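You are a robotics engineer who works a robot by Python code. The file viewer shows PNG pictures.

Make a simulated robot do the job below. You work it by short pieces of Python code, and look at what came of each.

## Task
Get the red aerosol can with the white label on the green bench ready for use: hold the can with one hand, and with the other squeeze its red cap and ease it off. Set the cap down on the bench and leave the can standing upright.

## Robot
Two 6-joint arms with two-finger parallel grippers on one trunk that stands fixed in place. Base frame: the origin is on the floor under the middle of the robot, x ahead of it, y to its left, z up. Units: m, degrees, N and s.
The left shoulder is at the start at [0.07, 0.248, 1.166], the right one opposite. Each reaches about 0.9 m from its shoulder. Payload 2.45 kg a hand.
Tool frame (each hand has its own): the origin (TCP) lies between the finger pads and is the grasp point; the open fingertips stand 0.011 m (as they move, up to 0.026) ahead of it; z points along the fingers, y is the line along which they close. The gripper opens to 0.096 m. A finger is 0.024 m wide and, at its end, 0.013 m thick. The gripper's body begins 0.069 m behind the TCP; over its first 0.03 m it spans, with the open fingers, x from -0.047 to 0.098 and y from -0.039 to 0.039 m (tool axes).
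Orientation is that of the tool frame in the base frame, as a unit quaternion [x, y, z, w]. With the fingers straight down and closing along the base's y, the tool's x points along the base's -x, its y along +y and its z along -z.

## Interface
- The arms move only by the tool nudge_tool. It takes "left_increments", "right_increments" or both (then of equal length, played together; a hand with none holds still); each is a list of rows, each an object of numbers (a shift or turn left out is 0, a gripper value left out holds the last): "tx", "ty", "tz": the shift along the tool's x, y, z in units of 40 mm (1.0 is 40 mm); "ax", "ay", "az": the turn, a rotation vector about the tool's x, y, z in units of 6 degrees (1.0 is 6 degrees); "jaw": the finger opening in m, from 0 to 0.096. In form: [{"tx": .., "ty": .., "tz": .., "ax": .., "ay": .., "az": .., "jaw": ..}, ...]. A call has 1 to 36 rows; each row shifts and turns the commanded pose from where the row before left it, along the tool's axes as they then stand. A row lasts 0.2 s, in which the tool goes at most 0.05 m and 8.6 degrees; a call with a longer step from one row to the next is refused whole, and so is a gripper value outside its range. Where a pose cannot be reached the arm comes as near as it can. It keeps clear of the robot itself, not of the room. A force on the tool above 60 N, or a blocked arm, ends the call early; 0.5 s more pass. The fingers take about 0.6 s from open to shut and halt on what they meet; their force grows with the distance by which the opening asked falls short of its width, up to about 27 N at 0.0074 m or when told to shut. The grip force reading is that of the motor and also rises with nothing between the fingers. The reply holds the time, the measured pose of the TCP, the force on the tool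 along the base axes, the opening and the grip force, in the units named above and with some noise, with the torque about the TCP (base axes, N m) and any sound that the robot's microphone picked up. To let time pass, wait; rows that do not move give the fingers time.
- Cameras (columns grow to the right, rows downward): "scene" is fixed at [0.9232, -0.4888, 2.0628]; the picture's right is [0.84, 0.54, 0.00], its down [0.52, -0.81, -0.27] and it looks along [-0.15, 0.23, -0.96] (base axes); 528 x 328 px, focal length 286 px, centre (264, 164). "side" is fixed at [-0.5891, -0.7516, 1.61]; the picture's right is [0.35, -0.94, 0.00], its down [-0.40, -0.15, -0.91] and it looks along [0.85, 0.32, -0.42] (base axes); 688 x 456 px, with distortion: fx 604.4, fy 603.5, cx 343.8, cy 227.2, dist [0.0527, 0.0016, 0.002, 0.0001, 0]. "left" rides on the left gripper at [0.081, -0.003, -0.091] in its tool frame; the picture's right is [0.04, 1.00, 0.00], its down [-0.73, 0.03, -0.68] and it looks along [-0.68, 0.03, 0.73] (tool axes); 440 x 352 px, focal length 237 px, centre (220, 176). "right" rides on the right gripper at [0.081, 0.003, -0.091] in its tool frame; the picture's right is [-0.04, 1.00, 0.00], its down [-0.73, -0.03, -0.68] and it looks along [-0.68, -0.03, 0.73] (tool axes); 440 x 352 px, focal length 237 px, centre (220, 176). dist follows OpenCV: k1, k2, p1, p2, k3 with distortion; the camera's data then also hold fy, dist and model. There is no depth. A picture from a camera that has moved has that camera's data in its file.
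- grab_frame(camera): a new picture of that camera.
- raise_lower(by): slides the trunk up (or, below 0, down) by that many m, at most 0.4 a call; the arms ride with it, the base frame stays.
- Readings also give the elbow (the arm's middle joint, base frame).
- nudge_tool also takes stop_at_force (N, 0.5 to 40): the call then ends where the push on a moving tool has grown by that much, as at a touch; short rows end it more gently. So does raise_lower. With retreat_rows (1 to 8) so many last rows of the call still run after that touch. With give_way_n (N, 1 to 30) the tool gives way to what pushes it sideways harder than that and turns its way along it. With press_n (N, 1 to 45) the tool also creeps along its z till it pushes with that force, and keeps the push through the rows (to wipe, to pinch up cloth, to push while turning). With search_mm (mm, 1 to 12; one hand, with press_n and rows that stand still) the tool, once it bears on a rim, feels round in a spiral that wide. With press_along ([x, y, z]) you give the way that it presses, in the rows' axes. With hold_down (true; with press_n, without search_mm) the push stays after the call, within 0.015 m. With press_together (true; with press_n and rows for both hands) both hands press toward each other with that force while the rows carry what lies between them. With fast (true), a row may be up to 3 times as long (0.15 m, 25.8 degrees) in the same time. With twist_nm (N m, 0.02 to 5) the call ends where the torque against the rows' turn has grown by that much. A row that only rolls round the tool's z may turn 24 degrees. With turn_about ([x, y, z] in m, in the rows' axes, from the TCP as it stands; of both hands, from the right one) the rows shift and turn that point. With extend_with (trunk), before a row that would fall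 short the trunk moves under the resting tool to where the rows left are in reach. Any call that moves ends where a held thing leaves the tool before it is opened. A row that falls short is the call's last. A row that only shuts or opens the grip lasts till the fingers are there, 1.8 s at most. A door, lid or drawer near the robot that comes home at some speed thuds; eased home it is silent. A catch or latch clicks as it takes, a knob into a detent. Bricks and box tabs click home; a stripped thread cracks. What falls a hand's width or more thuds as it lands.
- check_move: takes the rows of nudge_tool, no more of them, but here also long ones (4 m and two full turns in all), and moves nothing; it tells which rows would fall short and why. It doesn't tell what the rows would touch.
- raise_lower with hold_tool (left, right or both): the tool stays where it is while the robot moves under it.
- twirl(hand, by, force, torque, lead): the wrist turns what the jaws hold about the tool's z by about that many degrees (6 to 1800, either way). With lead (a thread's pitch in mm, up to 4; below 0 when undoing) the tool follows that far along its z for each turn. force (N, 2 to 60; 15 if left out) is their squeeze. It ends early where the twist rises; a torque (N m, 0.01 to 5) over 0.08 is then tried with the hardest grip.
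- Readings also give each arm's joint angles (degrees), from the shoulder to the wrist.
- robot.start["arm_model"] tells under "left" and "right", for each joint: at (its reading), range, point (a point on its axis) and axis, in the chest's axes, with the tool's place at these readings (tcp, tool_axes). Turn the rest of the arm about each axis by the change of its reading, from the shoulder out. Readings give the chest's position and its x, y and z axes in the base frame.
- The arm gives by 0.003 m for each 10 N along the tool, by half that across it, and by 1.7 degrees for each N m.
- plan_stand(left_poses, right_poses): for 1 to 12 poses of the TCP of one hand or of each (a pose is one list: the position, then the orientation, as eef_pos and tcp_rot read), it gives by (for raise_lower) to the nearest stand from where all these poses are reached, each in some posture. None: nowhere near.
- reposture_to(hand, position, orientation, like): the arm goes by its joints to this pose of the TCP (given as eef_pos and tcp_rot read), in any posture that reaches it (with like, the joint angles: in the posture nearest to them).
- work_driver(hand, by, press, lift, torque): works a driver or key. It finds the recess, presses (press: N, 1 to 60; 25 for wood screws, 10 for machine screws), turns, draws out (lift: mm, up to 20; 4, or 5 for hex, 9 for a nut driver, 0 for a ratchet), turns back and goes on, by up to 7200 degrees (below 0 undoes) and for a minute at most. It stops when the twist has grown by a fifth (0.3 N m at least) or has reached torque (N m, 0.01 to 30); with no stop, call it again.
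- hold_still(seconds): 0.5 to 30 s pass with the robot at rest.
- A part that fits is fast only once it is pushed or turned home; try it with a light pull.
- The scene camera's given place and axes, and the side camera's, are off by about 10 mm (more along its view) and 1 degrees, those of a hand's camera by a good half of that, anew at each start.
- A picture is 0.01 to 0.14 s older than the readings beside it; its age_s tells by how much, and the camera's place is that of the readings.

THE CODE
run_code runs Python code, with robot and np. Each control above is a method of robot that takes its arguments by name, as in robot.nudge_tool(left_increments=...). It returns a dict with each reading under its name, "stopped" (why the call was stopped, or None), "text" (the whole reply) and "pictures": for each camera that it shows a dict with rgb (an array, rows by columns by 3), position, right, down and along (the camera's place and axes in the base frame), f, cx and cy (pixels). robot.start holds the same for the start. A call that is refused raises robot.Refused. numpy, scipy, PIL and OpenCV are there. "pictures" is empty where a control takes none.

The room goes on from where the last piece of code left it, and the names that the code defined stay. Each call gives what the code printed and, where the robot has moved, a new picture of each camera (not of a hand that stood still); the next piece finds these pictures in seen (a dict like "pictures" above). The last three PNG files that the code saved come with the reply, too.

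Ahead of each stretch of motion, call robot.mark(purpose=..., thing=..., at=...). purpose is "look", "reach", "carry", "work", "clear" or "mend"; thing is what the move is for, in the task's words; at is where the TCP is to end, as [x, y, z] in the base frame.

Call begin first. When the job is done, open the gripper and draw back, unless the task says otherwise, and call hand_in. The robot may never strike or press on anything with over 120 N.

Request:
begin()

```text
The code runs in /workdir/runs/start0.
time: 0.0
left_eef_pos: [0.6798, 0.2486, 1.1883]
left_tcp_rot: [0.0, 1.0, 0.001, 0.0]
left_wrist_force: [0.2, 0.4, 0.4]
left_moment: [0.01, 0.0, 0.0]
left_width: 0.096
left_grasp_force: 0.1
left_joint angles: [134.0, 0.0, 0.0, 51.1, 0.0, -82.7, 0.0]
left_elbow: [0.3598, 0.2488, 1.4042]
right_eef_pos: [0.5633, -0.2485, 1.1899]
right_tcp_rot: [0.0, 1.0, 0.0, 0.0]
right_wrist_force: [-0.2, -0.1, 1.0]
right_moment: [0.01, 0.0, -0.02]
right_width: 0.0959
right_grasp_force: 0.0
right_joint angles: [154.6, 0.0, 0.0, 87.6, 0.0, -66.7, 0.0]
right_elbow: [0.2589, -0.2495, 1.4886]
trunk travel left (down, up): [-0.65, 0.19]
chest position: [0.0048, 0.0006, 1.1649]
chest axes: [[1.0, 0.0, -0.0043], [0.0, 1.0, 0.0], [0.0043, 0.0, 1.0]]
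at 0 s; pictures: scene, right, left, side
```

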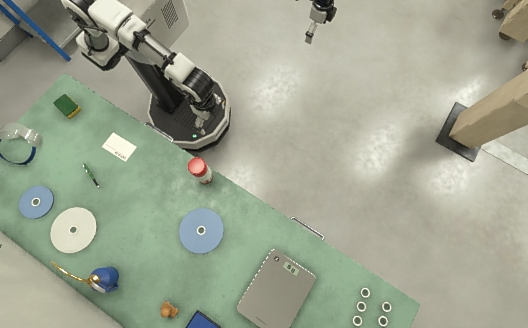

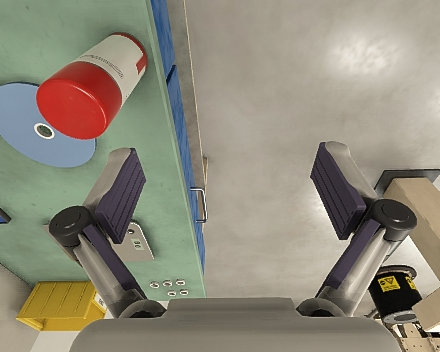

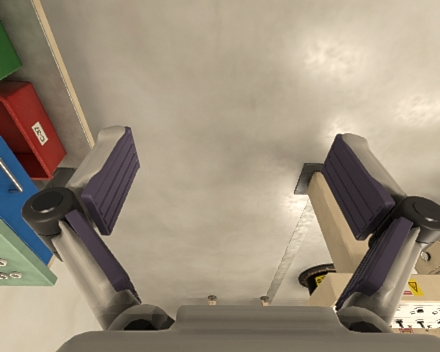

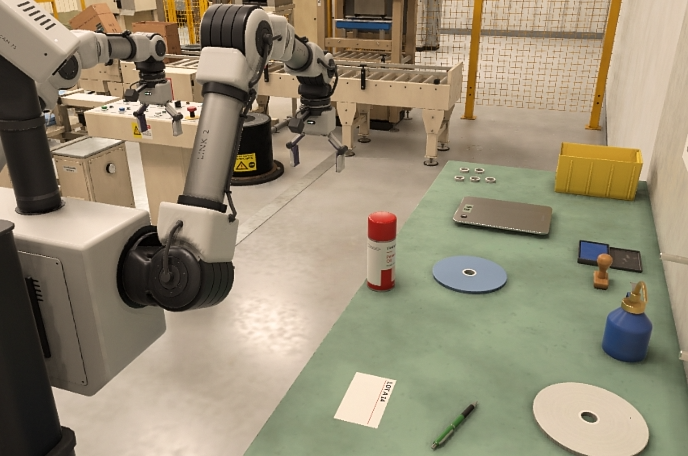

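```python
import numpy as np, cv2
from PIL import Image
from scipy.spatial.transform import Rotation as R
np.set_printoptions(precision=4, suppress=True)
S=robot.start
print(S.keys())
for k,p in S['pictures'].items():
    print(k,{a:b for a,b in p.items() if a!='rgb'}, p['rgb'].shape)
print(S['arm_model'])
def crop(p,box,sc,name):
    im=Image.fromarray(p['rgb']).crop(box); im=im.resize((im.width*sc,im.height*sc),Image.BICUBIC); im.save(name)
crop(S['pictures']['scene'],(170,135,250,215),10,'a.png')
crop(S['pictures']['side'],(335,200,435,300),9,'b.png')
crop(S['pictures']['right'],(10,10,190,170),5,'c.png')
```

```text
dict_keys(['stopped', 'text', 'time', 'left_eef_pos', 'left_tcp_rot', 'left_wrist_force', 'left_moment', 'left_width', 'left_grasp_force', 'left_joint angles', 'left_elbow', 'right_eef_pos', 'right_tcp_rot', 'right_wrist_force', 'right_moment', 'right_width', 'right_grasp_force', 'right_joint angles', 'right_elbow', 'trunk travel left (down, up)', 'chest position', 'chest axes', 'pictures', 'arm_model'])
scene {'position': array([ 0.9232, -0.4888,  2.0628]), 'right': array([0.844 , 0.5363, 0.    ]), 'down': array([ 0.5162, -0.8125, -0.2709]), 'along': array([-0.1453,  0.2287, -0.9626]), 'f': 286.1, 'cx': 264.0, 'cy': 164.0, 'age_s': 0.022} (328, 528, 3)
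right {'position': array([ 0.4821, -0.245 ,  1.2795]), 'right': array([ 0.0399,  0.9992, -0.0008]), 'down': array([ 0.7343, -0.0288,  0.6782]), 'along': array([ 0.6776, -0.0277, -0.7349]), 'f': 237.3, 'cx': 220.0, 'cy': 176.0, 'age_s': 0.048} (352, 440, 3)
left {'position': array([0.5983, 0.2449, 1.279 ]), 'right': array([-0.0398,  0.9992, -0.0006]), 'down': array([0.7347, 0.0297, 0.6777]), 'along': array([ 0.6772,  0.0266, -0.7353]), 'f': 237.3, 'cx': 220.0, 'cy': 176.0, 'age_s': 0.031} (352, 440, 3)
side {'position': array([-0.5891, -0.7516,  1.61  ]), 'right': array([ 0.3501, -0.9367,  0.    ]), 'down': array([-0.3964, -0.1482, -0.906 ]), 'along': array([ 0.8487,  0.3172, -0.4232]), 'f': 604.4, 'cx': 343.8, 'cy': 227.2, 'fy': 603.5, 'dist': array([0.0527, 0.0016, 0.002 , 0.0001, 0.    ]), 'model': 'radial', 'age_s': 0.037} (456, 688, 3)
{'left': {'at': [134.02, 0.01, 0.0, 51.09, 0.01, -82.7, -0.01], 'range': [[-66.0, 170.0], [-23.0, 147.0], [0.0, 0.0], [2.0, 144.0], [-164.0, 164.0], [-115.0, 115.0], [-172.0, 172.0]], 'point': [[0.065, 0.1759, 0.0005], [0.065, 0.2483, 0.0005], [0.1458, 0.2483, 0.0792], [0.3558, 0.2483, 0.2406], [0.4583, 0.2483, 0.2596], [0.6685, 0.2483, 0.2345], [0.6689, 0.2483, 0.1795]], 'axis': [[0.0, -1.0, 0.0], [-0.698, 0.0, 0.7161], [0.0, 0.0, 0.0], [-0.0001, 1.0, -0.0001], [-0.9929, -0.0001, 0.1187], [0.0001, -1.0, 0.0003], [-0.0084, 0.0003, 1.0]], 'slides': [False, False, False, False, False, False, False], 'tcp': [0.6702, 0.2482, 0.0279], 'tool_axes': [[-1.0, 0.0001, -0.0084], [0.0002, 1.0, -0.0003], [0.0084, -0.0003, -1.0]]}, 'right': {'at': [154.57, 0.01, 0.0, 87.64, 0.01, -66.71, 0.0], 'range': [[-66.0, 170.0], [-23.0, 147.0], [0.0, 0.0], [2.0, 144.0], [-164.0, 164.0], [-115.0, 115.0], [-172.0, 172.0]], 'point': [[0.065, -0.1759, 0.0005], [0.065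, -0.2482, 0.0005], [0.113, -0.2482, 0.1026], [0.253, -0.2482, 0.3274], [0.3568, -0.2482, 0.3173], [0.5519, -0.2482, 0.2352], [0.5523, -0.2482, 0.1802]], 'axis': [[0.0, -1.0, 0.0], [0.9049, 0.0, -0.4256], [0.0, 0.0, 0.0], [0.0, 1.0, 0.0001], [0.9217, 0.0, -0.388], [-0.0001, -1.0, -0.0002], [0.008, 0.0002, -1.0]], 'slides': [False, False, False, False, False, False, False], 'tcp': [0.5535, -0.2482, 0.0286], 'tool_axes': [[-1.0, 0.0001, -0.008], [0.0001, 1.0, 0.0002], [0.008, 0.0002, -1.0]]}}
at 0 s; pictures: a.png, b.png, c.png
```

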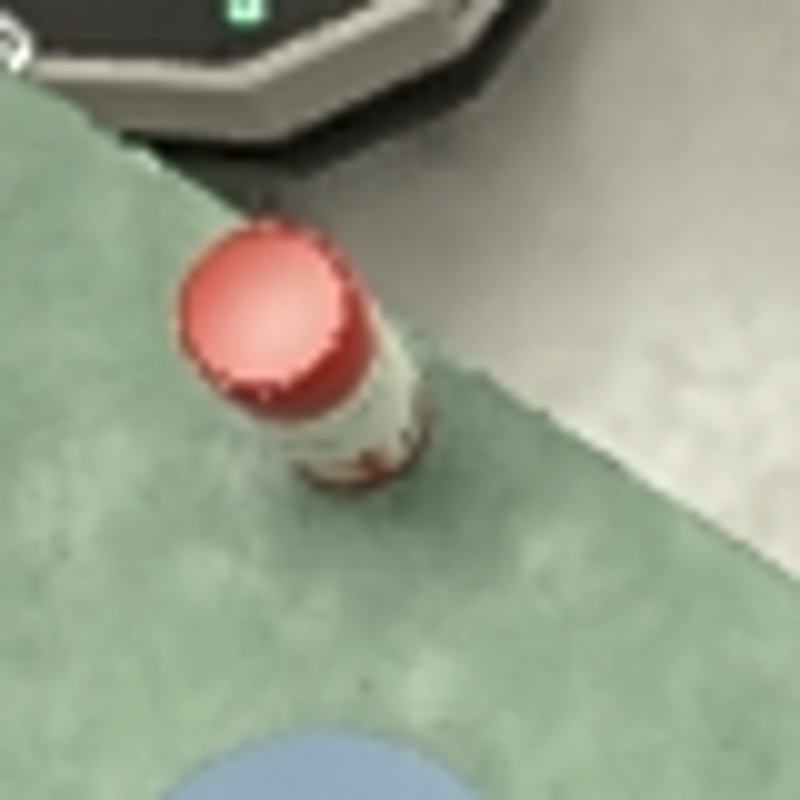

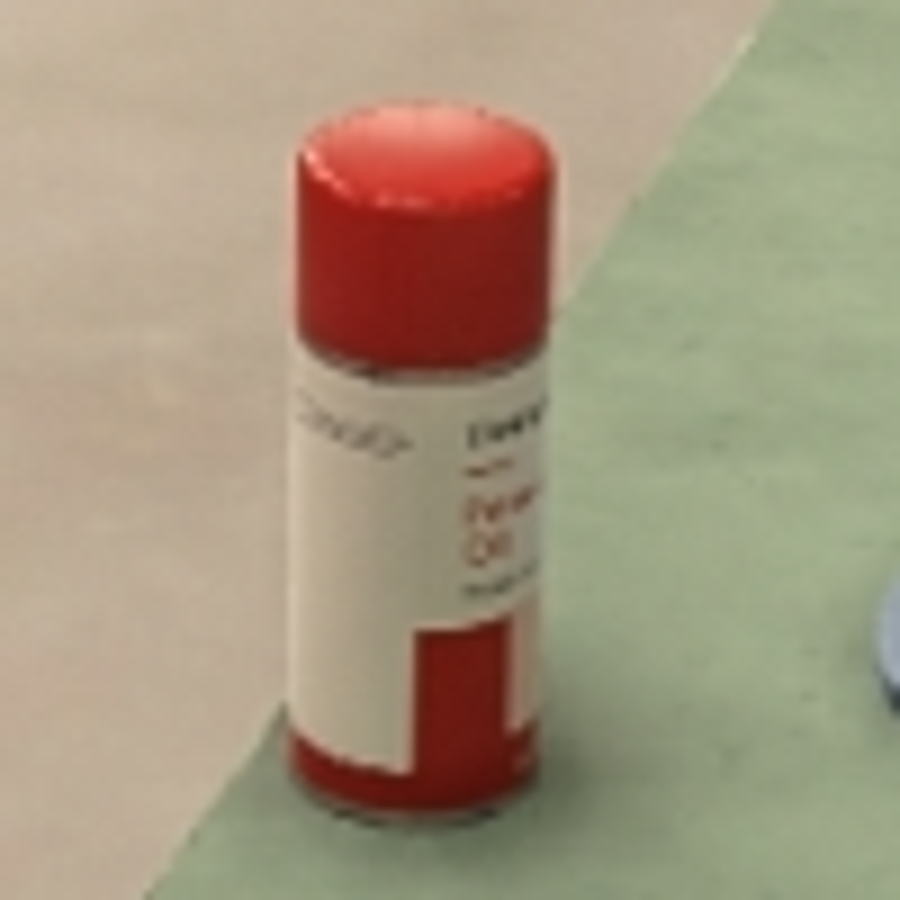

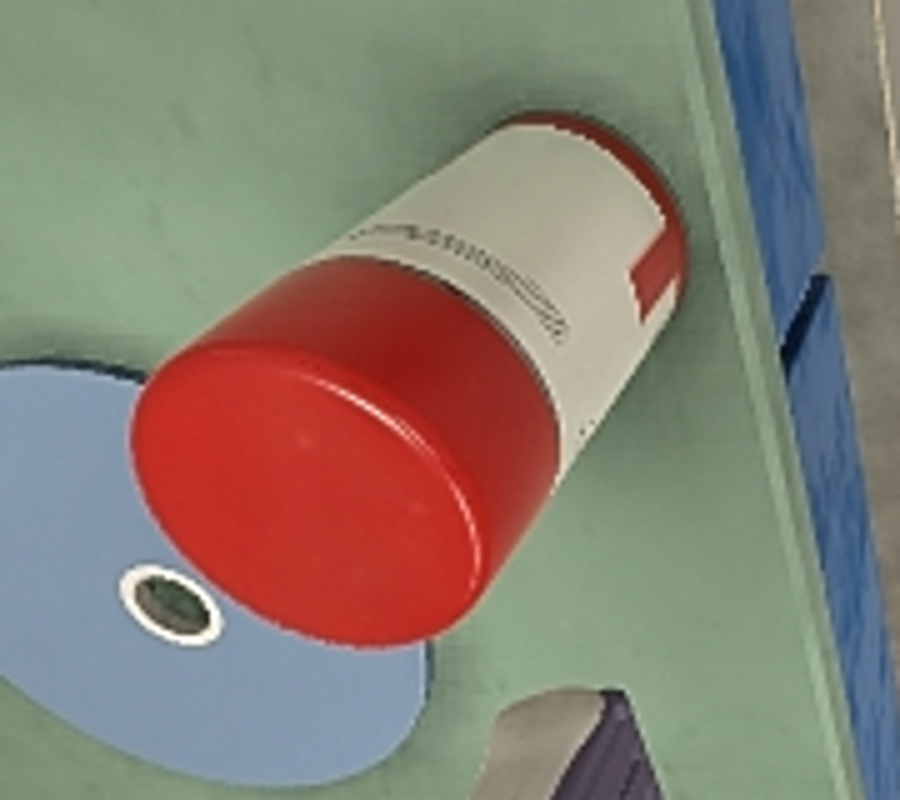

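```python
P=S['pictures']
def ray(p,u,v):
    fy=p.get('fy',p['f'])
    x=(u-p['cx'])/p['f']; y=(v-p['cy'])/fy
    if 'dist' in p:
        K=np.array([[p['f'],0,p['cx']],[0,fy,p['cy']],[0,0,1]])
        x,y=cv2.undistortPoints(np.array([[[u,v]]],float),K,np.array(p['dist']))[0,0]
    d=x*np.array(p['right'])+y*np.array(p['down'])+np.array(p['along'])
    return np.array(p['position']),d/np.linalg.norm(d)
def proj(p,X):
    X=np.atleast_2d(X)-p['position']
    c=np.stack([X@p['right'],X@p['down'],X@p['along']],1)
    x=c[:,0]/c[:,2]; y=c[:,1]/c[:,2]
    if 'dist' in p:
        k1,k2,p1,p2,k3=p['dist']; r2=x*x+y*y; f=1+k1*r2+k2*r2*r2+k3*r2**3
        x,y=x*f+2*p1*x*y+p2*(r2+2*x*x), y*f+p1*(r2+2*y*y)+2*p2*x*y
    return np.stack([x*p['f']+p['cx'],y*p.get('fy',p['f'])+p['cy']],1)
def tri(rays):
    A=np.zeros((3,3));b=np.zeros(3)
    for o,d in rays:
        M=np.eye(3)-np.outer(d,d);A+=M;b+=M@o
    X=np.linalg.solve(A,b)
    return X,[np.linalg.norm(np.cross(X-o,d)) for o,d in rays]
def onz(p,u,v,z):
    o,d=ray(p,u,v); return o+d*(z-o[2])/d[2]
top=[ray(P['scene'],196.2,165.5),ray(P['side'],382.4,217.2),ray(P['right'],71,109.4)]
print('top',tri(top),tri(top[1:]),tri(top[:2]),tri(top[::2]))
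disc=[ray(P['scene'],201.3,230.6),ray(P['side'],469.5,272.3),ray(P['right'],44.4,131)]
print('disc',tri(disc),tri(disc[1:]),tri(disc[:2]),tri(disc[::2]))
for k in ['scene','side','right']:
    im=Image.fromarray(P[k]['rgb']); im.resize((im.width*3,im.height*3),Image.BICUBIC).save(k+'.png')
```

```text
top (array([ 0.5781, -0.3954,  1.0696]), [np.float64(0.009979699916525427), np.float64(0.01073877146951668), np.float64(0.006376485575410018)]) (array([ 0.5899, -0.401 ,  1.0598]), [np.float64(0.0021434604593753245), np.float64(0.0021434604593753635)]) (array([ 0.573 , -0.3978,  1.0702]), [np.float64(0.009458579093379247), np.float64(0.009458579093379197)]) (array([ 0.5764, -0.3873,  1.0801]), [np.float64(0.0033018528536777293), np.float64(0.003301852853677744)])
disc (array([ 0.6948, -0.5809,  0.9049]), [np.float64(0.009571215073560081), np.float64(0.009646790602019594), np.float64(0.009721887052600488)]) (array([ 0.7111, -0.5876,  0.8933]), [np.float64(0.0014501987031511675), np.float64(0.0014501987031511412)]) (array([ 0.6874, -0.584 ,  0.9068]), [np.float64(0.007360369132190873), np.float64(0.007360369132190852)]) (array([ 0.6929, -0.5715,  0.9157]), [np.float64(0.00634011627013954), np.float64(0.006340116270139639)])
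at 0 s; pictures: scene.png, right.png
```

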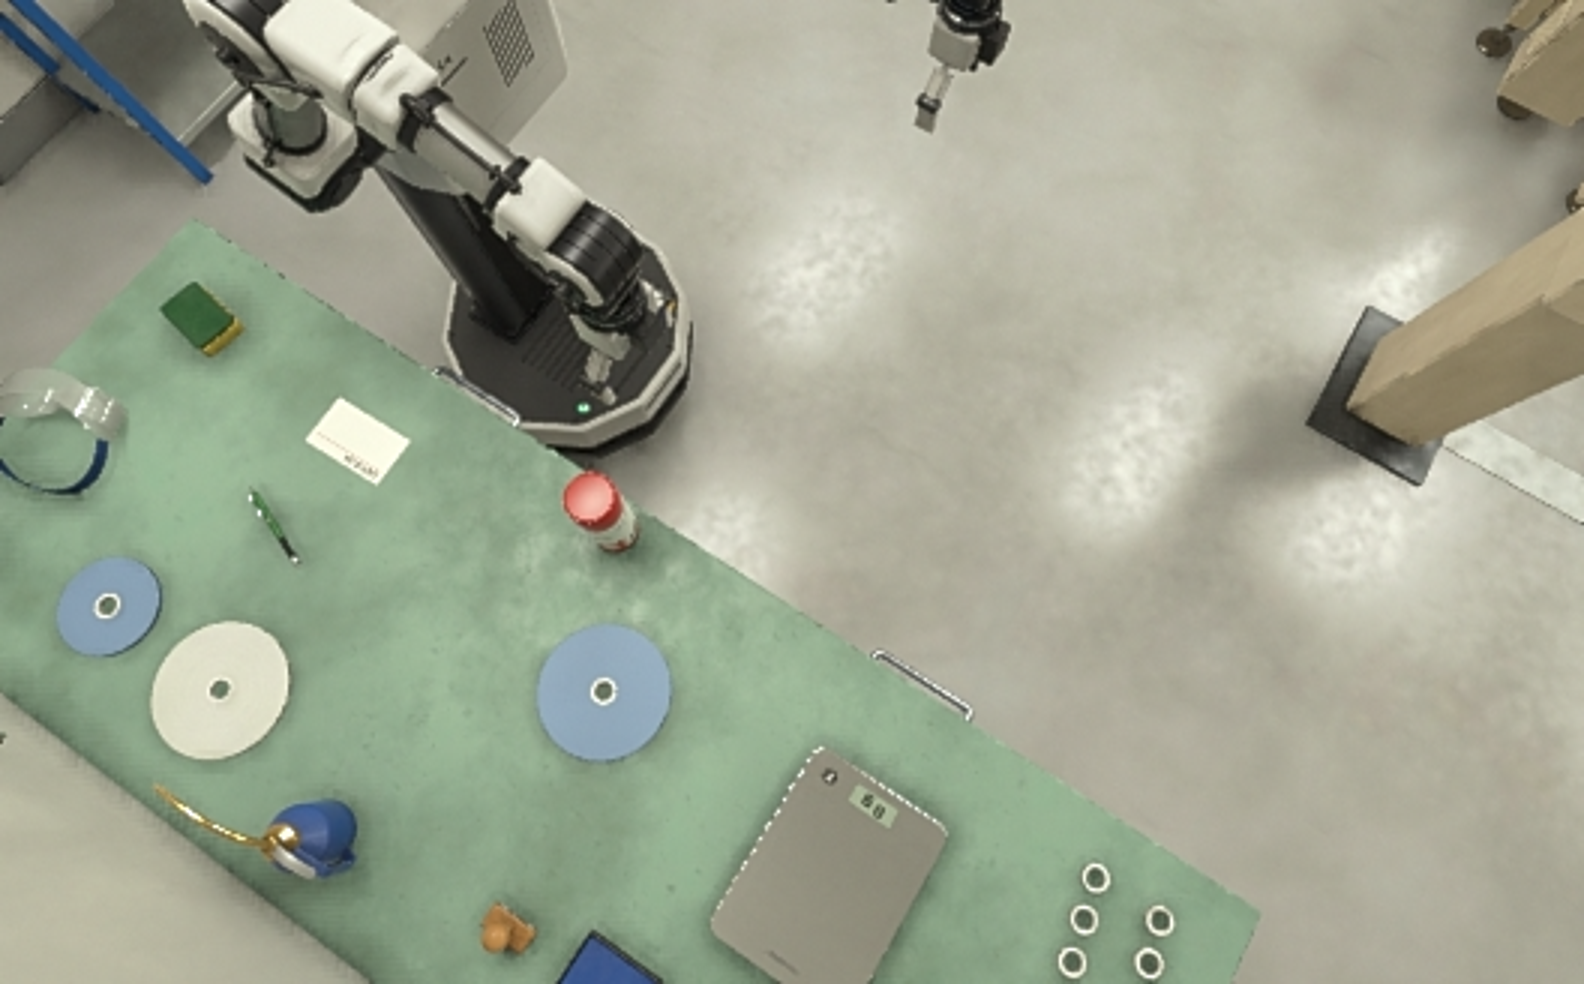

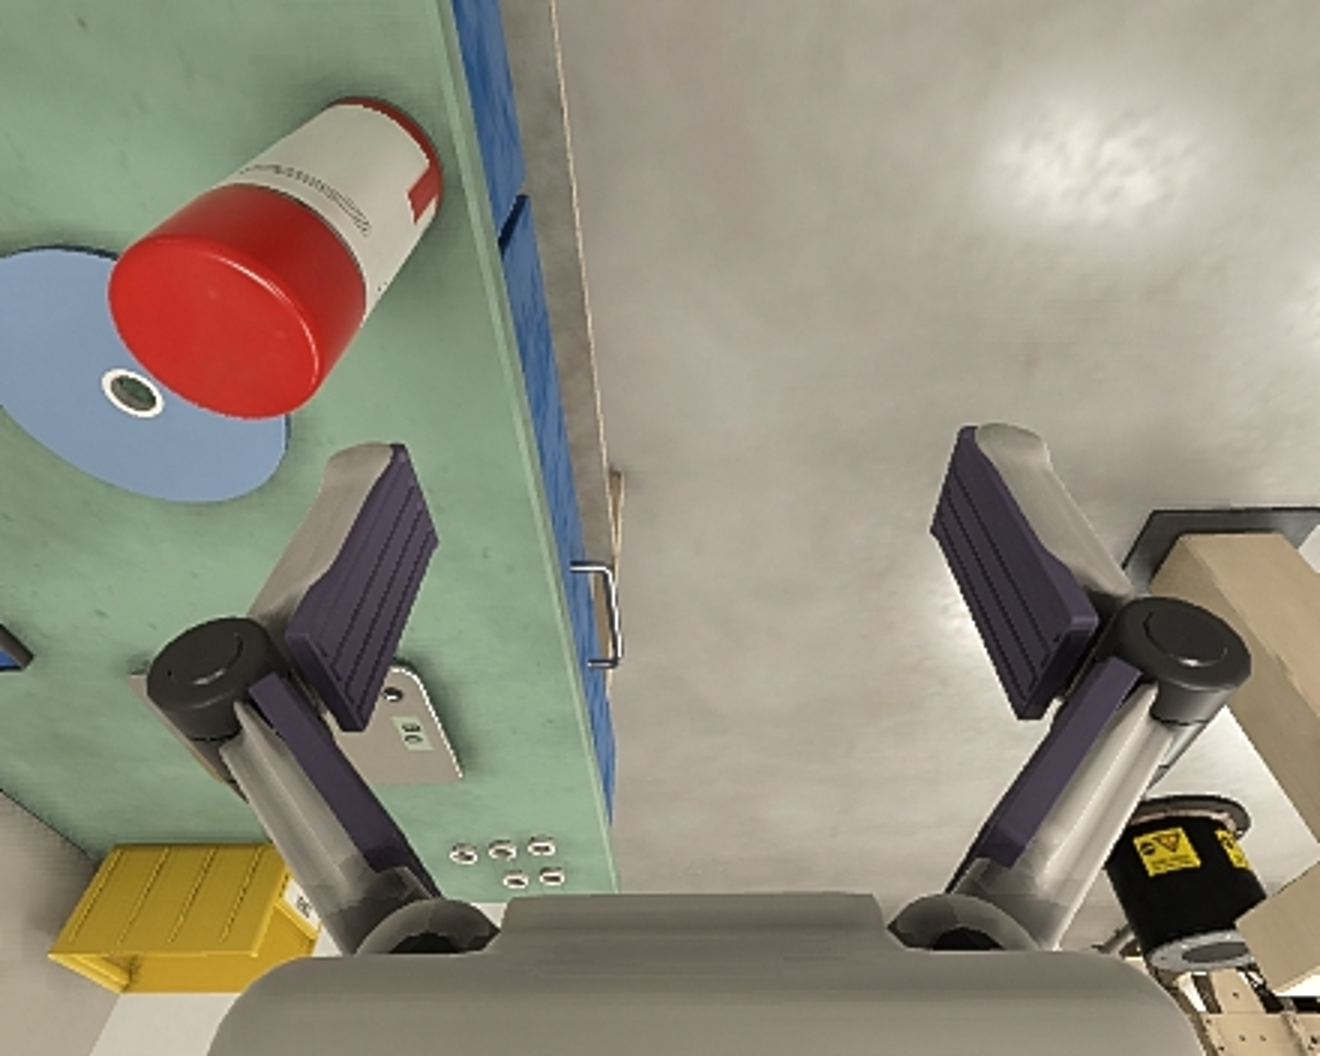

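```python
def Rm(yaw,pitch,roll=0):
    # fingers along yaw, pitched down by pitch; tool x is down (pitch 0) or back (pitch 90)
    y=np.radians(yaw);p=np.radians(pitch)
    z=np.array([np.cos(y)*np.cos(p),np.sin(y)*np.cos(p),-np.sin(p)])
    yy=np.array([-np.sin(y),np.cos(y),0]); x=np.cross(yy,z)
    return R.from_matrix(np.stack([x,yy,z],1))*R.from_euler('z',roll,degrees=True)
def pose(p,r): return list(map(float,p))+list(map(float,r.as_quat()))
for yaw in (-40,-60,-90):
    for y in (-0.397,-0.3,-0.2,-0.1):
        r=robot.plan_stand(left_poses=[pose([0.58,y,1.0],Rm(yaw,0))]); print(yaw,y,r['text'][:150].replace('\n',' | '))
# finger geometry from the right camera
def totool(p,pos,quat):
    r=R.from_quat(quat).inv()
    q=dict(p); q['position']=r.apply(p['position']-np.array(pos))
    for k in('right','down','along'): q[k]=r.apply(p[k])
    return q
ct=totool(P['right'],S['right_eef_pos'],S['right_tcp_rot'])
print({k:v for k,v in ct.items() if k!='rgb'})
for x in (0.012,-0.012):
    for y in(-0.048,0.048): print(x,y,proj(ct,[x,y,0.011])*3)
def onx(p,u,v,x):
    o,d=ray(p,u,v); return o+d*(x-o[0])/d[0]
for n,(u,v,x) in dict(tipL=(401,445,.011),tipL2=(438,540,-.011),tipR=(962,427,.011),tipR2=(931,527,-.011),baseL=(362,730,-.011),baseR=(1020,718,-.011),knL=(208,655,.014),knLo=(148,680,.014),knR=(1187,637,.014),knRo=(1250,660,.014),outL=(330,460,.011),rootL=(430,940,.016)).items():
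    print(n,onx(ct,u/3,v/3,x))
crop(P['side'],(270,60,370,180),8,'a.png')
crop(P['side'],(110,30,210,150),8,'b.png')
crop(P['scene'],(285,0,355,55),12,'c.png')
```

```text
-40 -0.397 by: None
-40 -0.3 by: None
-40 -0.2 by: None
-40 -0.1 by: None
-60 -0.397 by: None
-60 -0.3 by: None
-60 -0.2 by: None
-60 -0.1 by: -0.6
-90 -0.397 by: None
-90 -0.3 by: None
-90 -0.2 by: None
-90 -0.1 by: 0.0
{'position': array([ 0.0812,  0.0035, -0.0896]), 'right': array([-0.0399,  0.9992,  0.0008]), 'down': array([-0.7343, -0.0288, -0.6782]), 'along': array([-0.6776, -0.0277,  0.7349]), 'f': 237.3, 'cx': 220.0, 'cy': 176.0, 'age_s': 0.048}
0.012 -0.048 [[376.8806 435.2317]]
0.012 0.048 [[941.609  416.7102]]
-0.012 -0.048 [[415.0434 536.7017]]
-0.012 0.048 [[912.9163 522.3836]]
tipL [ 0.011  -0.0437  0.0093]
tipL2 [-0.011  -0.0427  0.0088]
tipR [0.011  0.0511 0.0093]
tipR2 [-0.011   0.0505  0.0085]
baseL [-0.011  -0.0447 -0.0321]
baseR [-0.011   0.052  -0.0324]
knL [ 0.014  -0.0537 -0.037 ]
knLo [ 0.014  -0.0593 -0.0404]
knR [ 0.014   0.0615 -0.0378]
knRo [ 0.014   0.0666 -0.0412]
outL [ 0.011  -0.0547  0.0057]
rootL [ 0.016  -0.0185 -0.0691]
at 0 s; pictures: scene, side, a.png, b.png, c.png
```

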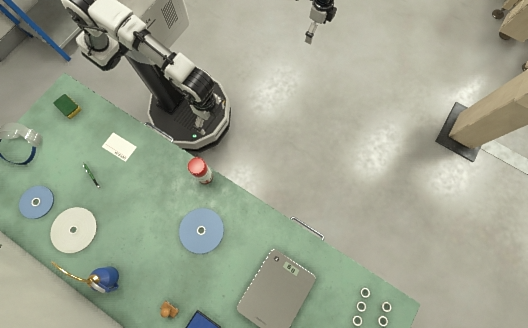

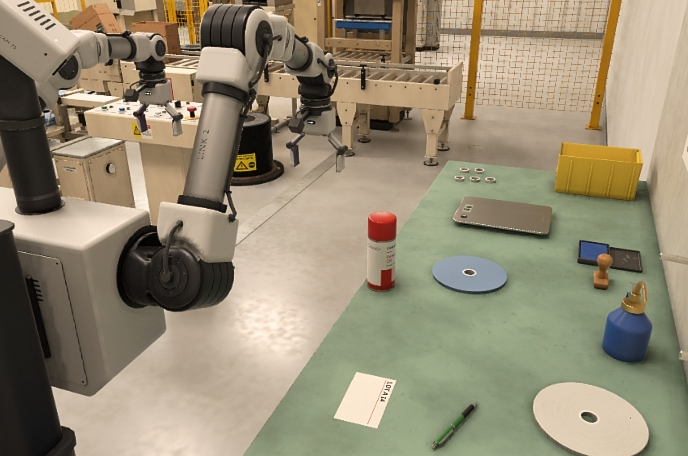

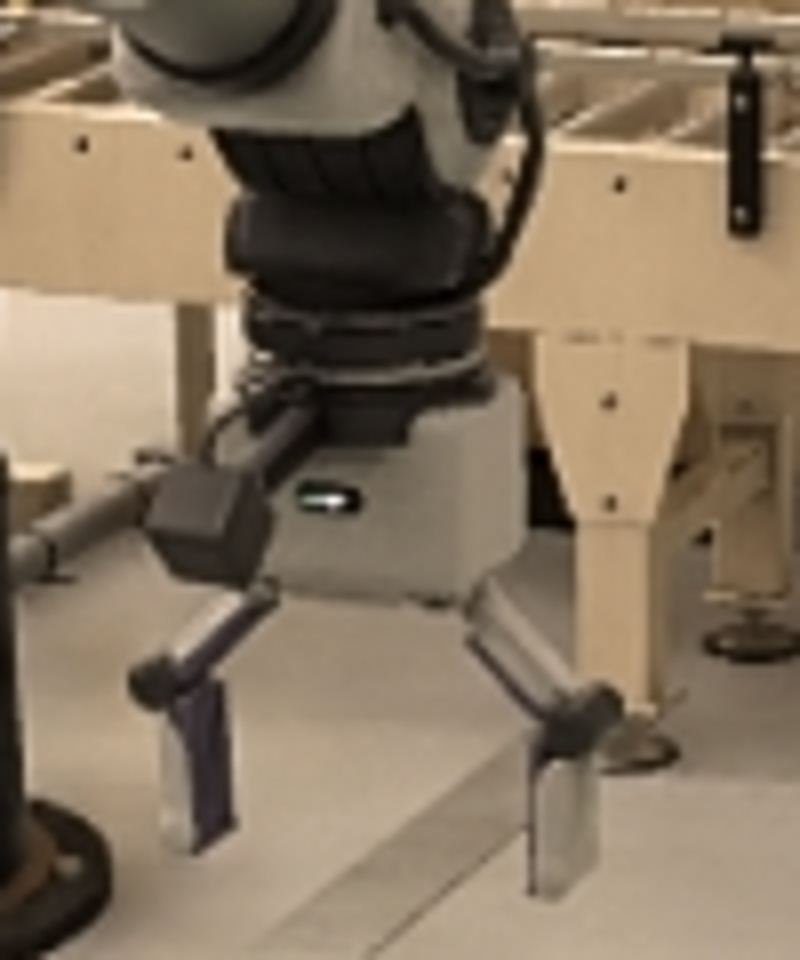

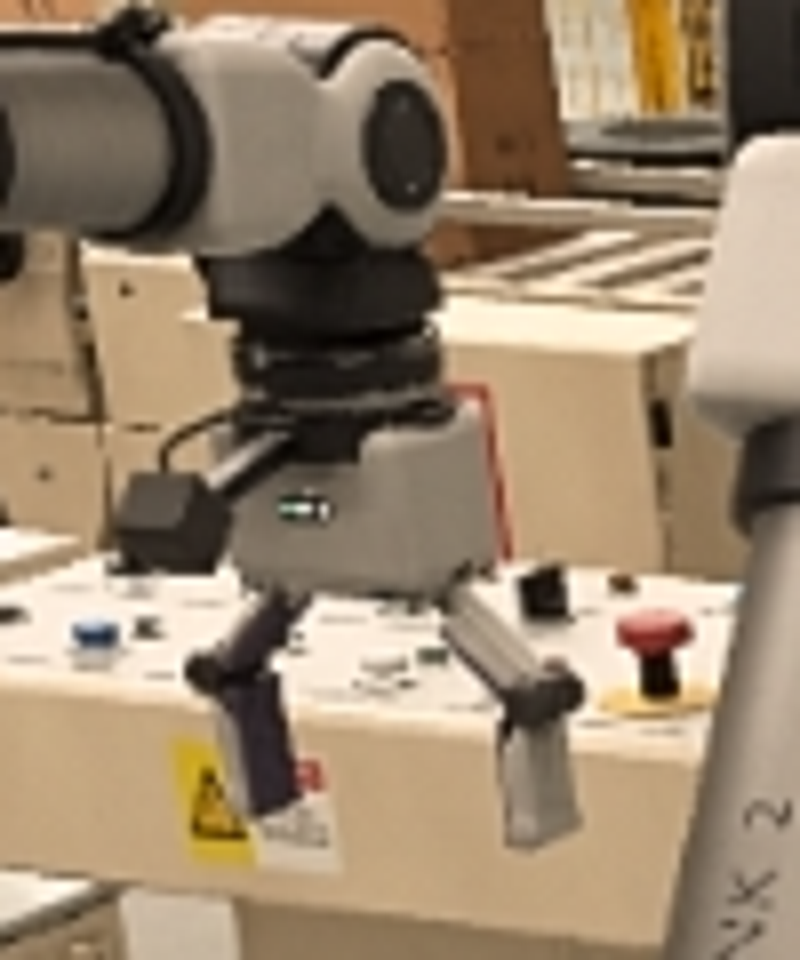

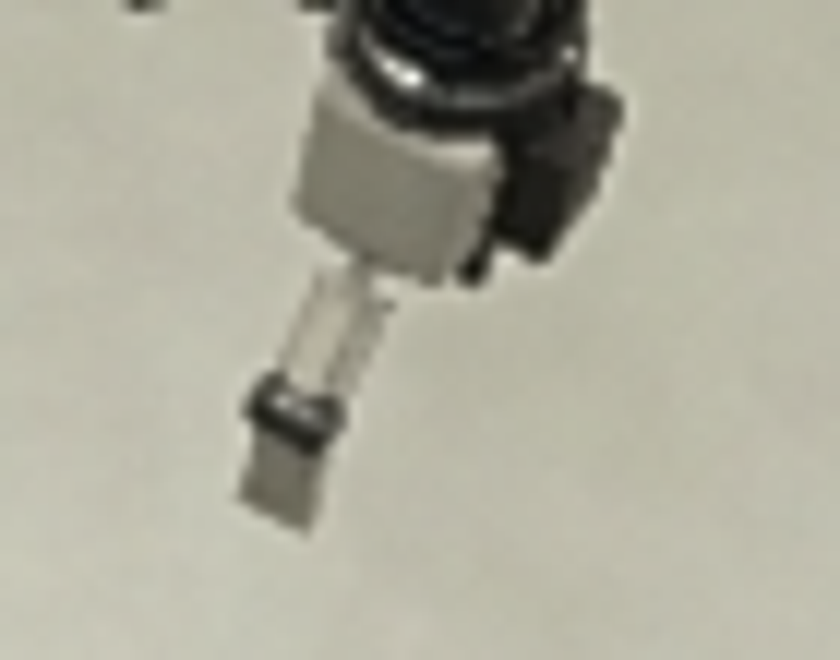

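```python
from scipy.optimize import least_squares
def pert(p,d):
    q=dict(p); r=R.from_rotvec(d[3:6]); q['position']=np.array(p['position'])+d[:3]
    for k in('right','down','along'): q[k]=r.apply(p[k])
    return q
def tobase(c,pos,quat):
    r=R.from_quat(quat); q=dict(c); q['position']=r.apply(c['position'])+np.array(pos)
    for k in('right','down','along'): q[k]=r.apply(c[k])
    return q
def T(s,h,X): return R.from_quat(s[h+'_tcp_rot']).apply(X)+np.array(s[h+'_eef_pos'])
feat={ 'n1':dict(scene=(1096/3,878/3),right=(541/3,847/3),side=(459.5,178.3)),
'n2':dict(scene=(1084/3,920/3),right=(503/3,850/3),side=(475.3,179)),
'n3':dict(scene=(1072/3,963/3),right=(463/3,853/3),side=(490.5,180)),
'n4':dict(scene=(1160/3,921/3),right=(553/3,877/3),side=(464,169.5)),
'n5':dict(scene=(1149/3,963/3),right=(515/3,880/3),side=(479,170.3)),
'btn':dict(scene=(829/3,776/3),right=(393/3,693/3),side=(467.5,207.5)),
'disc':dict(scene=(604/3,691/3),right=(133/3,393/3),side=(469.8,272.5)),
'top':dict(scene=(196.2,165.5),side=(382.4,217.2),right=(72,107.5)),
'pen':dict(scene=(297/3,562/3),side=(477,404)),
'wd':dict(scene=(219.5/3,689.5/3),side=(589,417.5)),
'c1':dict(scene=(341/3,397/3),side=(334,418)),'c2':dict(scene=(410/3,441/3),side=(356.5,372)),'c3':dict(scene=(378/3,485/3),side=(396,380)),'c4':dict(scene=(306/3,440/3),side=(377.5,428.5)),
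}
names=list(feat)
known=[('side',T(S,'right',[0,0.053,0.011]),(270+200/8,60+840/8)),('side',T(S,'right',[0,-0.053,0.011]),(270+565/8,60+885/8)),
('side',T(S,'left',[0,0.053,0.011]),(110+265/8,30+808/8)),('side',T(S,'left',[0,-0.053,0.011]),(110+543/8,30+840/8)),
('scene',T(S,'left',[0,-0.056,0.011]),(285+273/12,515/12))]
fing=[([.011,-.048,.011],(401,445)),([-.011,-.048,.011],(438,540)),([.011,.048,.011],(962,427)),([-.011,.048,.011],(931,527))]
def cams(v):
    c=pert(ct,v[12:18])
    return dict(scene=pert(P['scene'],v[:6]),side=pert(P['side'],v[6:12]),right=tobase(c,S['right_eef_pos'],S['right_tcp_rot'])),c
def res(v):
    C,c=cams(v); o=[]
    X=v[18:].reshape(-1,3)
    for i,n in enumerate(names):
        for k,uv in feat[n].items(): o+=list((proj(C[k],X[i])[0]-uv)/(1.5 if n=='top' and k=='right' else 0.6))
    for k,x,uv in known: o+=list((proj(C[k],x)[0]-uv)/1.0)
    for x,uv in fing: o+=list((proj(c,x)[0]-np.array(uv)/3)/2.5)
    zz=[X[names.index(n),2] for n in('c1','c2','c3','c4')]; z0=np.mean(zz)
    o+=[(z-z0)/0.001 for z in zz]
    o+=[(X[names.index(n),2]-z0-0.006)/0.004 for n in('n1','n2','n3','n4','n5','disc','wd','pen')]
    sg=np.r_[[.008]*3,[np.radians(.7)]*3]
    o+=list(v[:6]/sg)+list(v[6:12]/sg)+list(v[12:18]/(sg*.55))
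    return np.array(o)
v0=np.r_[np.zeros(18),np.concatenate([tri([ray(P[k],*uv) for k,uv in feat[n].items()])[0] for n in names])]
f=least_squares(res,v0); v=f.x
print(f.cost,v[:18].reshape(3,6))
cov=np.linalg.inv(f.jac.T@f.jac); sd=np.sqrt(np.diag(cov))[18:].reshape(-1,3)
for n,x,s in zip(names,v[18:].reshape(-1,3),sd): print(n,x,s)
C,ctR=cams(v); vBA=v.copy()
zb=v[18:].reshape(-1,3)[-4:,2].mean()
for uv in[(200,222),(550,448),(660,519),(900,665),(1260,912)]: print('edge',onz(C['scene'],uv[0]/3,uv[1]/3,zb))
for uv in[(438,0),(490,300),(545,580),(612,860)]: print('edgeR',onz(C['right'],uv[0]/3,uv[1]/3,zb))
```

```text
72.6282387363751 [[ 0.0012 -0.0046 -0.0041  0.0044 -0.0062  0.0085]
 [-0.0034 -0.0002  0.0031  0.0108 -0.0015  0.005 ]
 [ 0.0016 -0.0029 -0.0007  0.0076  0.0009  0.0002]]
n1 [ 1.3413 -0.4286  0.9077] [0.0059 0.0032 0.0035]
n2 [ 1.3515 -0.4786  0.907 ] [0.006  0.0033 0.0036]
n3 [ 1.3608 -0.5286  0.9066] [0.006  0.0034 0.0037]
n4 [ 1.4298 -0.4276  0.9086] [0.0066 0.0035 0.0037]
n5 [ 1.4388 -0.4777  0.9086] [0.0067 0.0035 0.0038]
btn [ 0.9994 -0.5071  0.9328] [0.0037 0.0025 0.003 ]
disc [ 0.6979 -0.5779  0.9097] [0.0024 0.0024 0.0028]
top [ 0.5791 -0.393   1.0732] [0.0018 0.0016 0.0021]
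pen [ 0.2455 -0.6678  0.9058] [0.0035 0.0026 0.0034]
wd [ 0.2758 -0.8437  0.9084] [0.0039 0.0031 0.0036]
c1 [ 0.1338 -0.4512  0.9017] [0.0031 0.0025 0.0031]
c2 [ 0.259  -0.4466  0.9018] [0.003  0.0023 0.003 ]
c3 [ 0.2628 -0.5211  0.9016] [0.0031 0.0024 0.0031]
c4 [ 0.1357 -0.5266  0.9018] [0.0032 0.0025 0.0031]
edge [-0.2363 -0.3482  0.9017]
edge [ 0.4318 -0.3475  0.9017]
edge [ 0.6223 -0.3472  0.9017]
edge [ 1.0043 -0.3368  0.9017]
edge [ 1.5322 -0.3521  0.9017]
edgeR [ 0.5171 -0.3482  0.9017]
edgeR [ 0.6525 -0.3532  0.9017]
edgeR [ 0.881  -0.3566  0.9017]
edgeR [ 1.3999 -0.3491  0.9017]
at 0 s; pictures: none, as the robot has not moved
```

```python
def circ(c,r,z,n=120):
    a=np.linspace(0,2*np.pi,n); return np.stack([c[0]+r*np.cos(a),c[1]+r*np.sin(a),np.full(n,z)],1)
def overlay(p,box,sc,curves,name):
    im=Image.fromarray(p['rgb']).crop(box); im=np.array(im.resize((im.width*sc,im.height*sc),Image.BICUBIC))
    for cv in curves:
        uv=(proj(p,cv)-box[:2])*sc
        cv2.polylines(im,[uv.astype(np.int32)],False,(0,255,255),1)
    Image.fromarray(im).save(name)
def cdist(p,c,r,z,uv):
    q=proj(p,circ(c,r,z,720)); d=np.linalg.norm(q-uv,axis=1); i=d.argmin()
    t=q[(i+1)%719]-q[i-1 if i else 718]; t/=np.linalg.norm(t)
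    e=np.array(uv)-q[i]; return t[0]*e[1]-t[1]*e[0]
def sil(p,c,r,uv):
    o,d=ray(p,*uv); d2=d[:2]/np.linalg.norm(d[:2]); e=np.array(c)-o[:2]
    dist=abs(d2[0]*e[1]-d2[1]*e[0]); return (dist-r)/(np.linalg.norm(e)/np.linalg.norm(d[:2]))*p['f']
rc=lambda u,v:(10+u/5,10+v/5); sc_=lambda u,v:(335+u/9,200+v/9)
def res2(w):
    c=w[:2]; r,z0,z1,z2=w[2:6]; o=[]
    for uv in[(131,440),(150,510),(200,575),(280,628),(380,648)]: o.append(cdist(C['right'],c,r-.001,z2-.001,rc(*uv)))
    for uv in[(330,258),(400,266),(470,302),(530,365),(558,430)]: o.append(cdist(C['right'],c,r,z1,rc(*uv)))
    for uv in[(540,111),(600,125),(660,175),(688,240)]: o.append(cdist(C['right'],c,r,z0+.002,rc(*uv)))
    for uv in[(220,327),(400,197),(520,543),(620,393)]: o.append(sil(C['right'],c,r,rc(*uv)))
    for uv in[(297,250),(289,650),(553,250),(545,600)]: o.append(sil(C['side'],c,r,sc_(*uv)))
    o.append(cdist(C['side'],c,r-.001,z2-.001,sc_(425,101))); o.append(cdist(C['side'],c,r,z1,sc_(425,372)));o.append(cdist(C['side'],c,r,z0,sc_(415,825)))
    return o
f=least_squares(res2,[.579,-.393,.033,.902,1.025,1.073],diff_step=1e-4); w=f.x; print(w,np.round(f.fun,1))
cv_=[circ(w[:2],w[2],z) for z in w[3:6]]
overlay(C['right'],(10,10,190,170),5,cv_,'a.png'); overlay(C['side'],(335,200,435,300),8,cv_,'b.png');overlay(C['scene'],(170,135,250,215),8,cv_,'c.png')
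```

```text
[ 0.583  -0.3937  0.0315  0.9013  1.0296  1.0765] [-0.1  0.   0.3  0.3 -0.1  0.4 -0.1 -0.4 -0.4 -0.1  0.2 -0.5 -0.5 -0.4
 -0.3  0.1  0.4  0.1  0.9  1.4 -0.8 -0.5 -1.   0.8  0.8]
at 0 s; pictures: a.png, b.png, c.png
```

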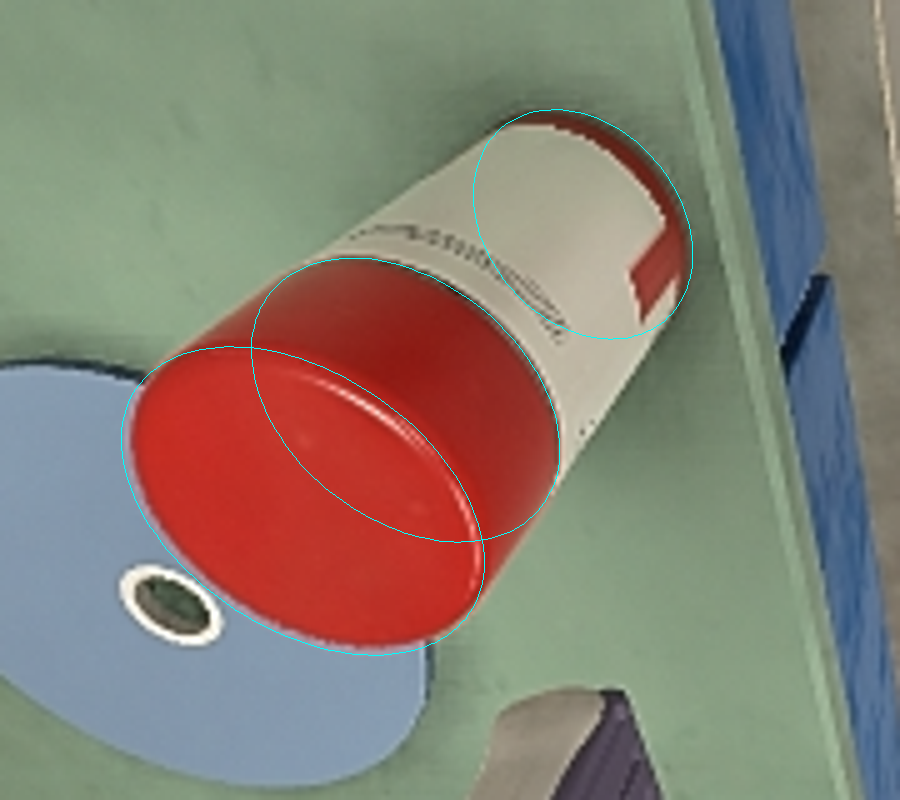

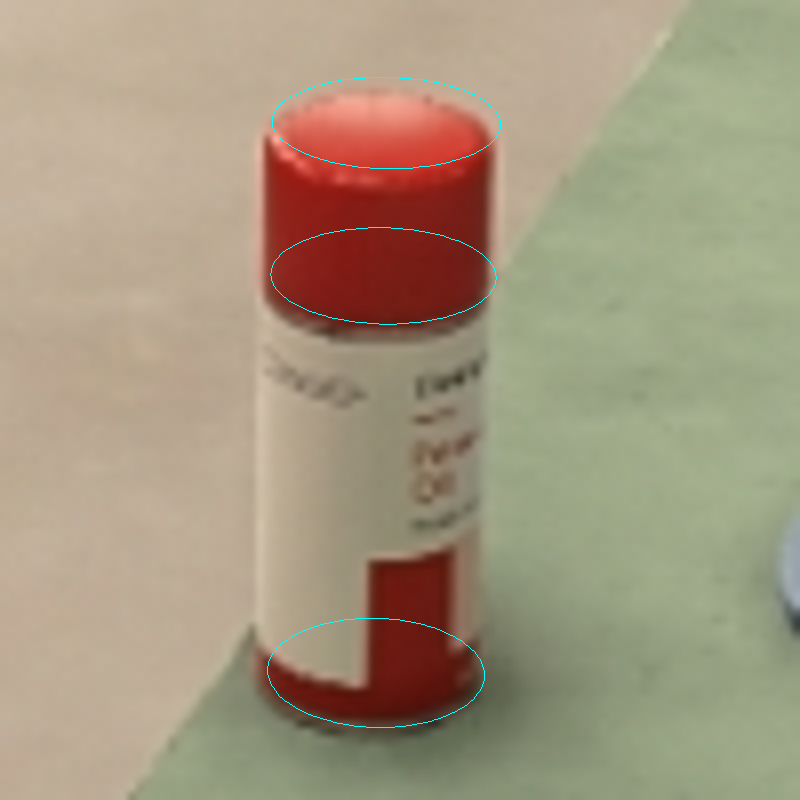

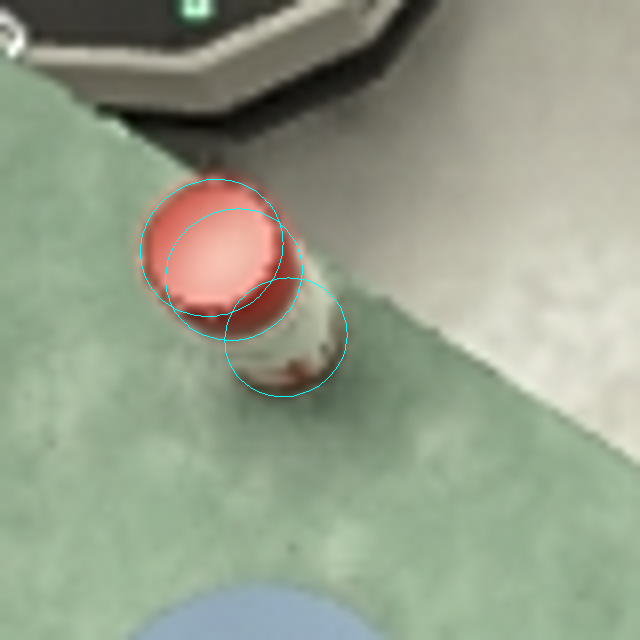

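```python
AM=S['arm_model']; CH=np.array(S['chest position']); CA=np.array(S['chest axes'])
def fk(h,q,pts=False):
    m=AM[h]; Rr=R.identity(); t=np.zeros(3); out=[]
    for i in range(7):
        pt=np.array(m['point'][i]); out.append(Rr.apply(pt)+t)
        a=np.array(m['axis'][i])
        if np.linalg.norm(a)<.5: continue
        r=R.from_rotvec(a/np.linalg.norm(a)*np.radians(q[i]-m['at'][i]))
        t=t+Rr.apply(pt-r.apply(pt)); Rr=Rr*r
    p=Rr.apply(m['tcp'])+t; r=Rr*R.from_matrix(np.array(m['tool_axes']).T)
    Rc=R.from_matrix(CA.T)
    if pts: return [Rc.apply(x)+CH for x in out]
    return Rc.apply(p)+CH, Rc*r
print(fk('right',S['right_joint angles'])[0],S['right_eef_pos'],fk('left',S['left_joint angles'])[0],S['left_eef_pos'])
def ik(h,p,r,q0):
    idx=[0,1,3,4,5,6]
    def e(x):
        q=np.zeros(7);q[idx]=x; pp,rr=fk(h,q)
        return np.r_[pp-p,(rr*r.inv()).as_rotvec()*.2]
    f=least_squares(e,np.array(q0,float)[idx]); q=np.zeros(7);q[idx]=f.x
    return q,np.linalg.norm(f.fun)
can=np.array([0.583,-0.3935,0.901])
qR=S['right_joint angles'];qL=S['left_joint angles']
def show(n,h,p,r,q0):
    q,e=ik(h,np.array(p),r,q0); J=fk(h,q,True)
    print(n,np.round(q,0),round(e,4),'elbow',np.round(J[3],2),'wrist',np.round(J[5],2)); return q
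g=can+[0,0,.088]
q=show('grasp','right',g,Rm(-20,17),[110,10,0,110,0,60,0])
show('pre','right',g-Rm(-20,17).apply([0,0,.085]),Rm(-20,17),q)
for m in([.52,-.095],[.56,-.10],[.58,-.11]):
    print(m)
    show(' R hold','right',m+[1.03],Rm(52,17),[110,0,0,110,40,60,0])
    ql=show(' L cap','left',m+[1.085],Rm(-108,0),[120,-15,0,70,90,-90,0])
    show(' L up','left',m+[1.135],Rm(-108,0),ql)
    show(' L pre','left',np.array(m+[1.085])-Rm(-108,0).apply([0,0,.09]),Rm(-108,0),ql)
    show(' R take','right',m+[1.165],Rm(-18,90),qR)
    show(' R pretake','right',m+[1.215],Rm(-18,90),qR)
show('set','right',[.45,-.46,.945],Rm(-18,90),qR)
```

```text
[ 0.5586 -0.2476  1.1916] [0.5633, -0.2485, 1.1899] [0.6751 0.2488 1.1897] [0.6798, 0.2486, 1.1883]
grasp [128.  23.   0. 129.   6.  77. -14.] 0.0 elbow [ 0.36 -0.39  1.35] wrist [ 0.4  -0.33  1.05]
pre [131.  21.   0. 145.   7.  90. -12.] 0.0 elbow [ 0.35 -0.39  1.37] wrist [ 0.32 -0.3   1.07]
[0.52, -0.095]
 R hold [134.   1.   0. 133. -53.  72.   0.] 0.0 elbow [ 0.36 -0.25  1.4 ] wrist [ 0.4  -0.25  1.09]
 L cap [ 122.  -21.    0.   88.   96.  -99. -147.] 0.0 elbow [0.38 0.12 1.33] wrist [0.58 0.1  1.08]
 L up [ 128.  -21.    0.   89.   97. -101. -142.] 0.0 elbow [0.36 0.11 1.36] wrist [0.58 0.1  1.13]
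 L pre [ 120.   -8.    0.   85.   83.  -99. -146.] 0.0 elbow [0.41 0.2  1.32] wrist [0.61 0.19 1.08]
 R take [159. -23.   0.  93.  24. -65.  17.] 0.0 elbow [ 0.23 -0.1   1.48] wrist [ 0.52 -0.09  1.37]
 R pretake [161. -21.   0.  88.  21. -73.  19.] 0.0 elbow [ 0.21 -0.11  1.49] wrist [ 0.52 -0.09  1.42]
[0.56, -0.1]
 R hold [132.   2.   0. 125. -55.  68.   5.] 0.0 elbow [ 0.37 -0.26  1.4 ] wrist [ 0.44 -0.26  1.09]
 L cap [ 117.  -19.    0.   76.   94.  -97. -140.] 0.0 elbow [0.4  0.13 1.3 ] wrist [0.62 0.1  1.08]
 L up [ 123.  -19.    0.   78.   96.  -99. -136.] 0.0 elbow [0.38 0.13 1.33] wrist [0.62 0.1  1.13]
 L pre [ 115.   -8.    0.   73.   84. -100. -139.] 0.0 elbow [0.42 0.2  1.29] wrist [0.65 0.18 1.08]
 R take [152. -20.   0.  84.  19. -67.  20.] 0.0 elbow [ 0.26 -0.12  1.46] wrist [ 0.56 -0.1   1.37]
 R pretake [154. -18.   0.  79.  17. -75.  22.] 0.0 elbow [ 0.25 -0.13  1.47] wrist [ 0.56 -0.1   1.42]
[0.58, -0.11]
 R hold [132.   4.   0. 121. -58.  65.   8.] 0.0 elbow [ 0.37 -0.28  1.39] wrist [ 0.46 -0.27  1.09]
 L cap [ 114.  -18.    0.   69.   94.  -96. -136.] 0.0 elbow [0.41 0.13 1.28] wrist [0.64 0.09 1.08]
 L up [ 120.  -19.    0.   71.   96.  -97. -132.] 0.0 elbow [0.39 0.13 1.32] wrist [0.64 0.09 1.13]
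 L pre [ 112.   -8.    0.   66.   85. -100. -134.] 0.0 elbow [0.43 0.19 1.28] wrist [0.67 0.17 1.08]
 R take [149. -17.   0.  80.  16. -69.  21.] 0.0 elbow [ 0.28 -0.14  1.46] wrist [ 0.58 -0.11  1.37]
 R pretake [151. -16.   0.  74.  15. -76.  23.] 0.0 elbow [ 0.27 -0.14  1.47] wrist [ 0.58 -0.11  1.42]
set [148.  48.   0. 113. -63. -45.  42.] 0.0 elbow [ 0.23 -0.53  1.36] wrist [ 0.45 -0.46  1.15]
at 0 s; pictures: none, as the robot has not moved
```

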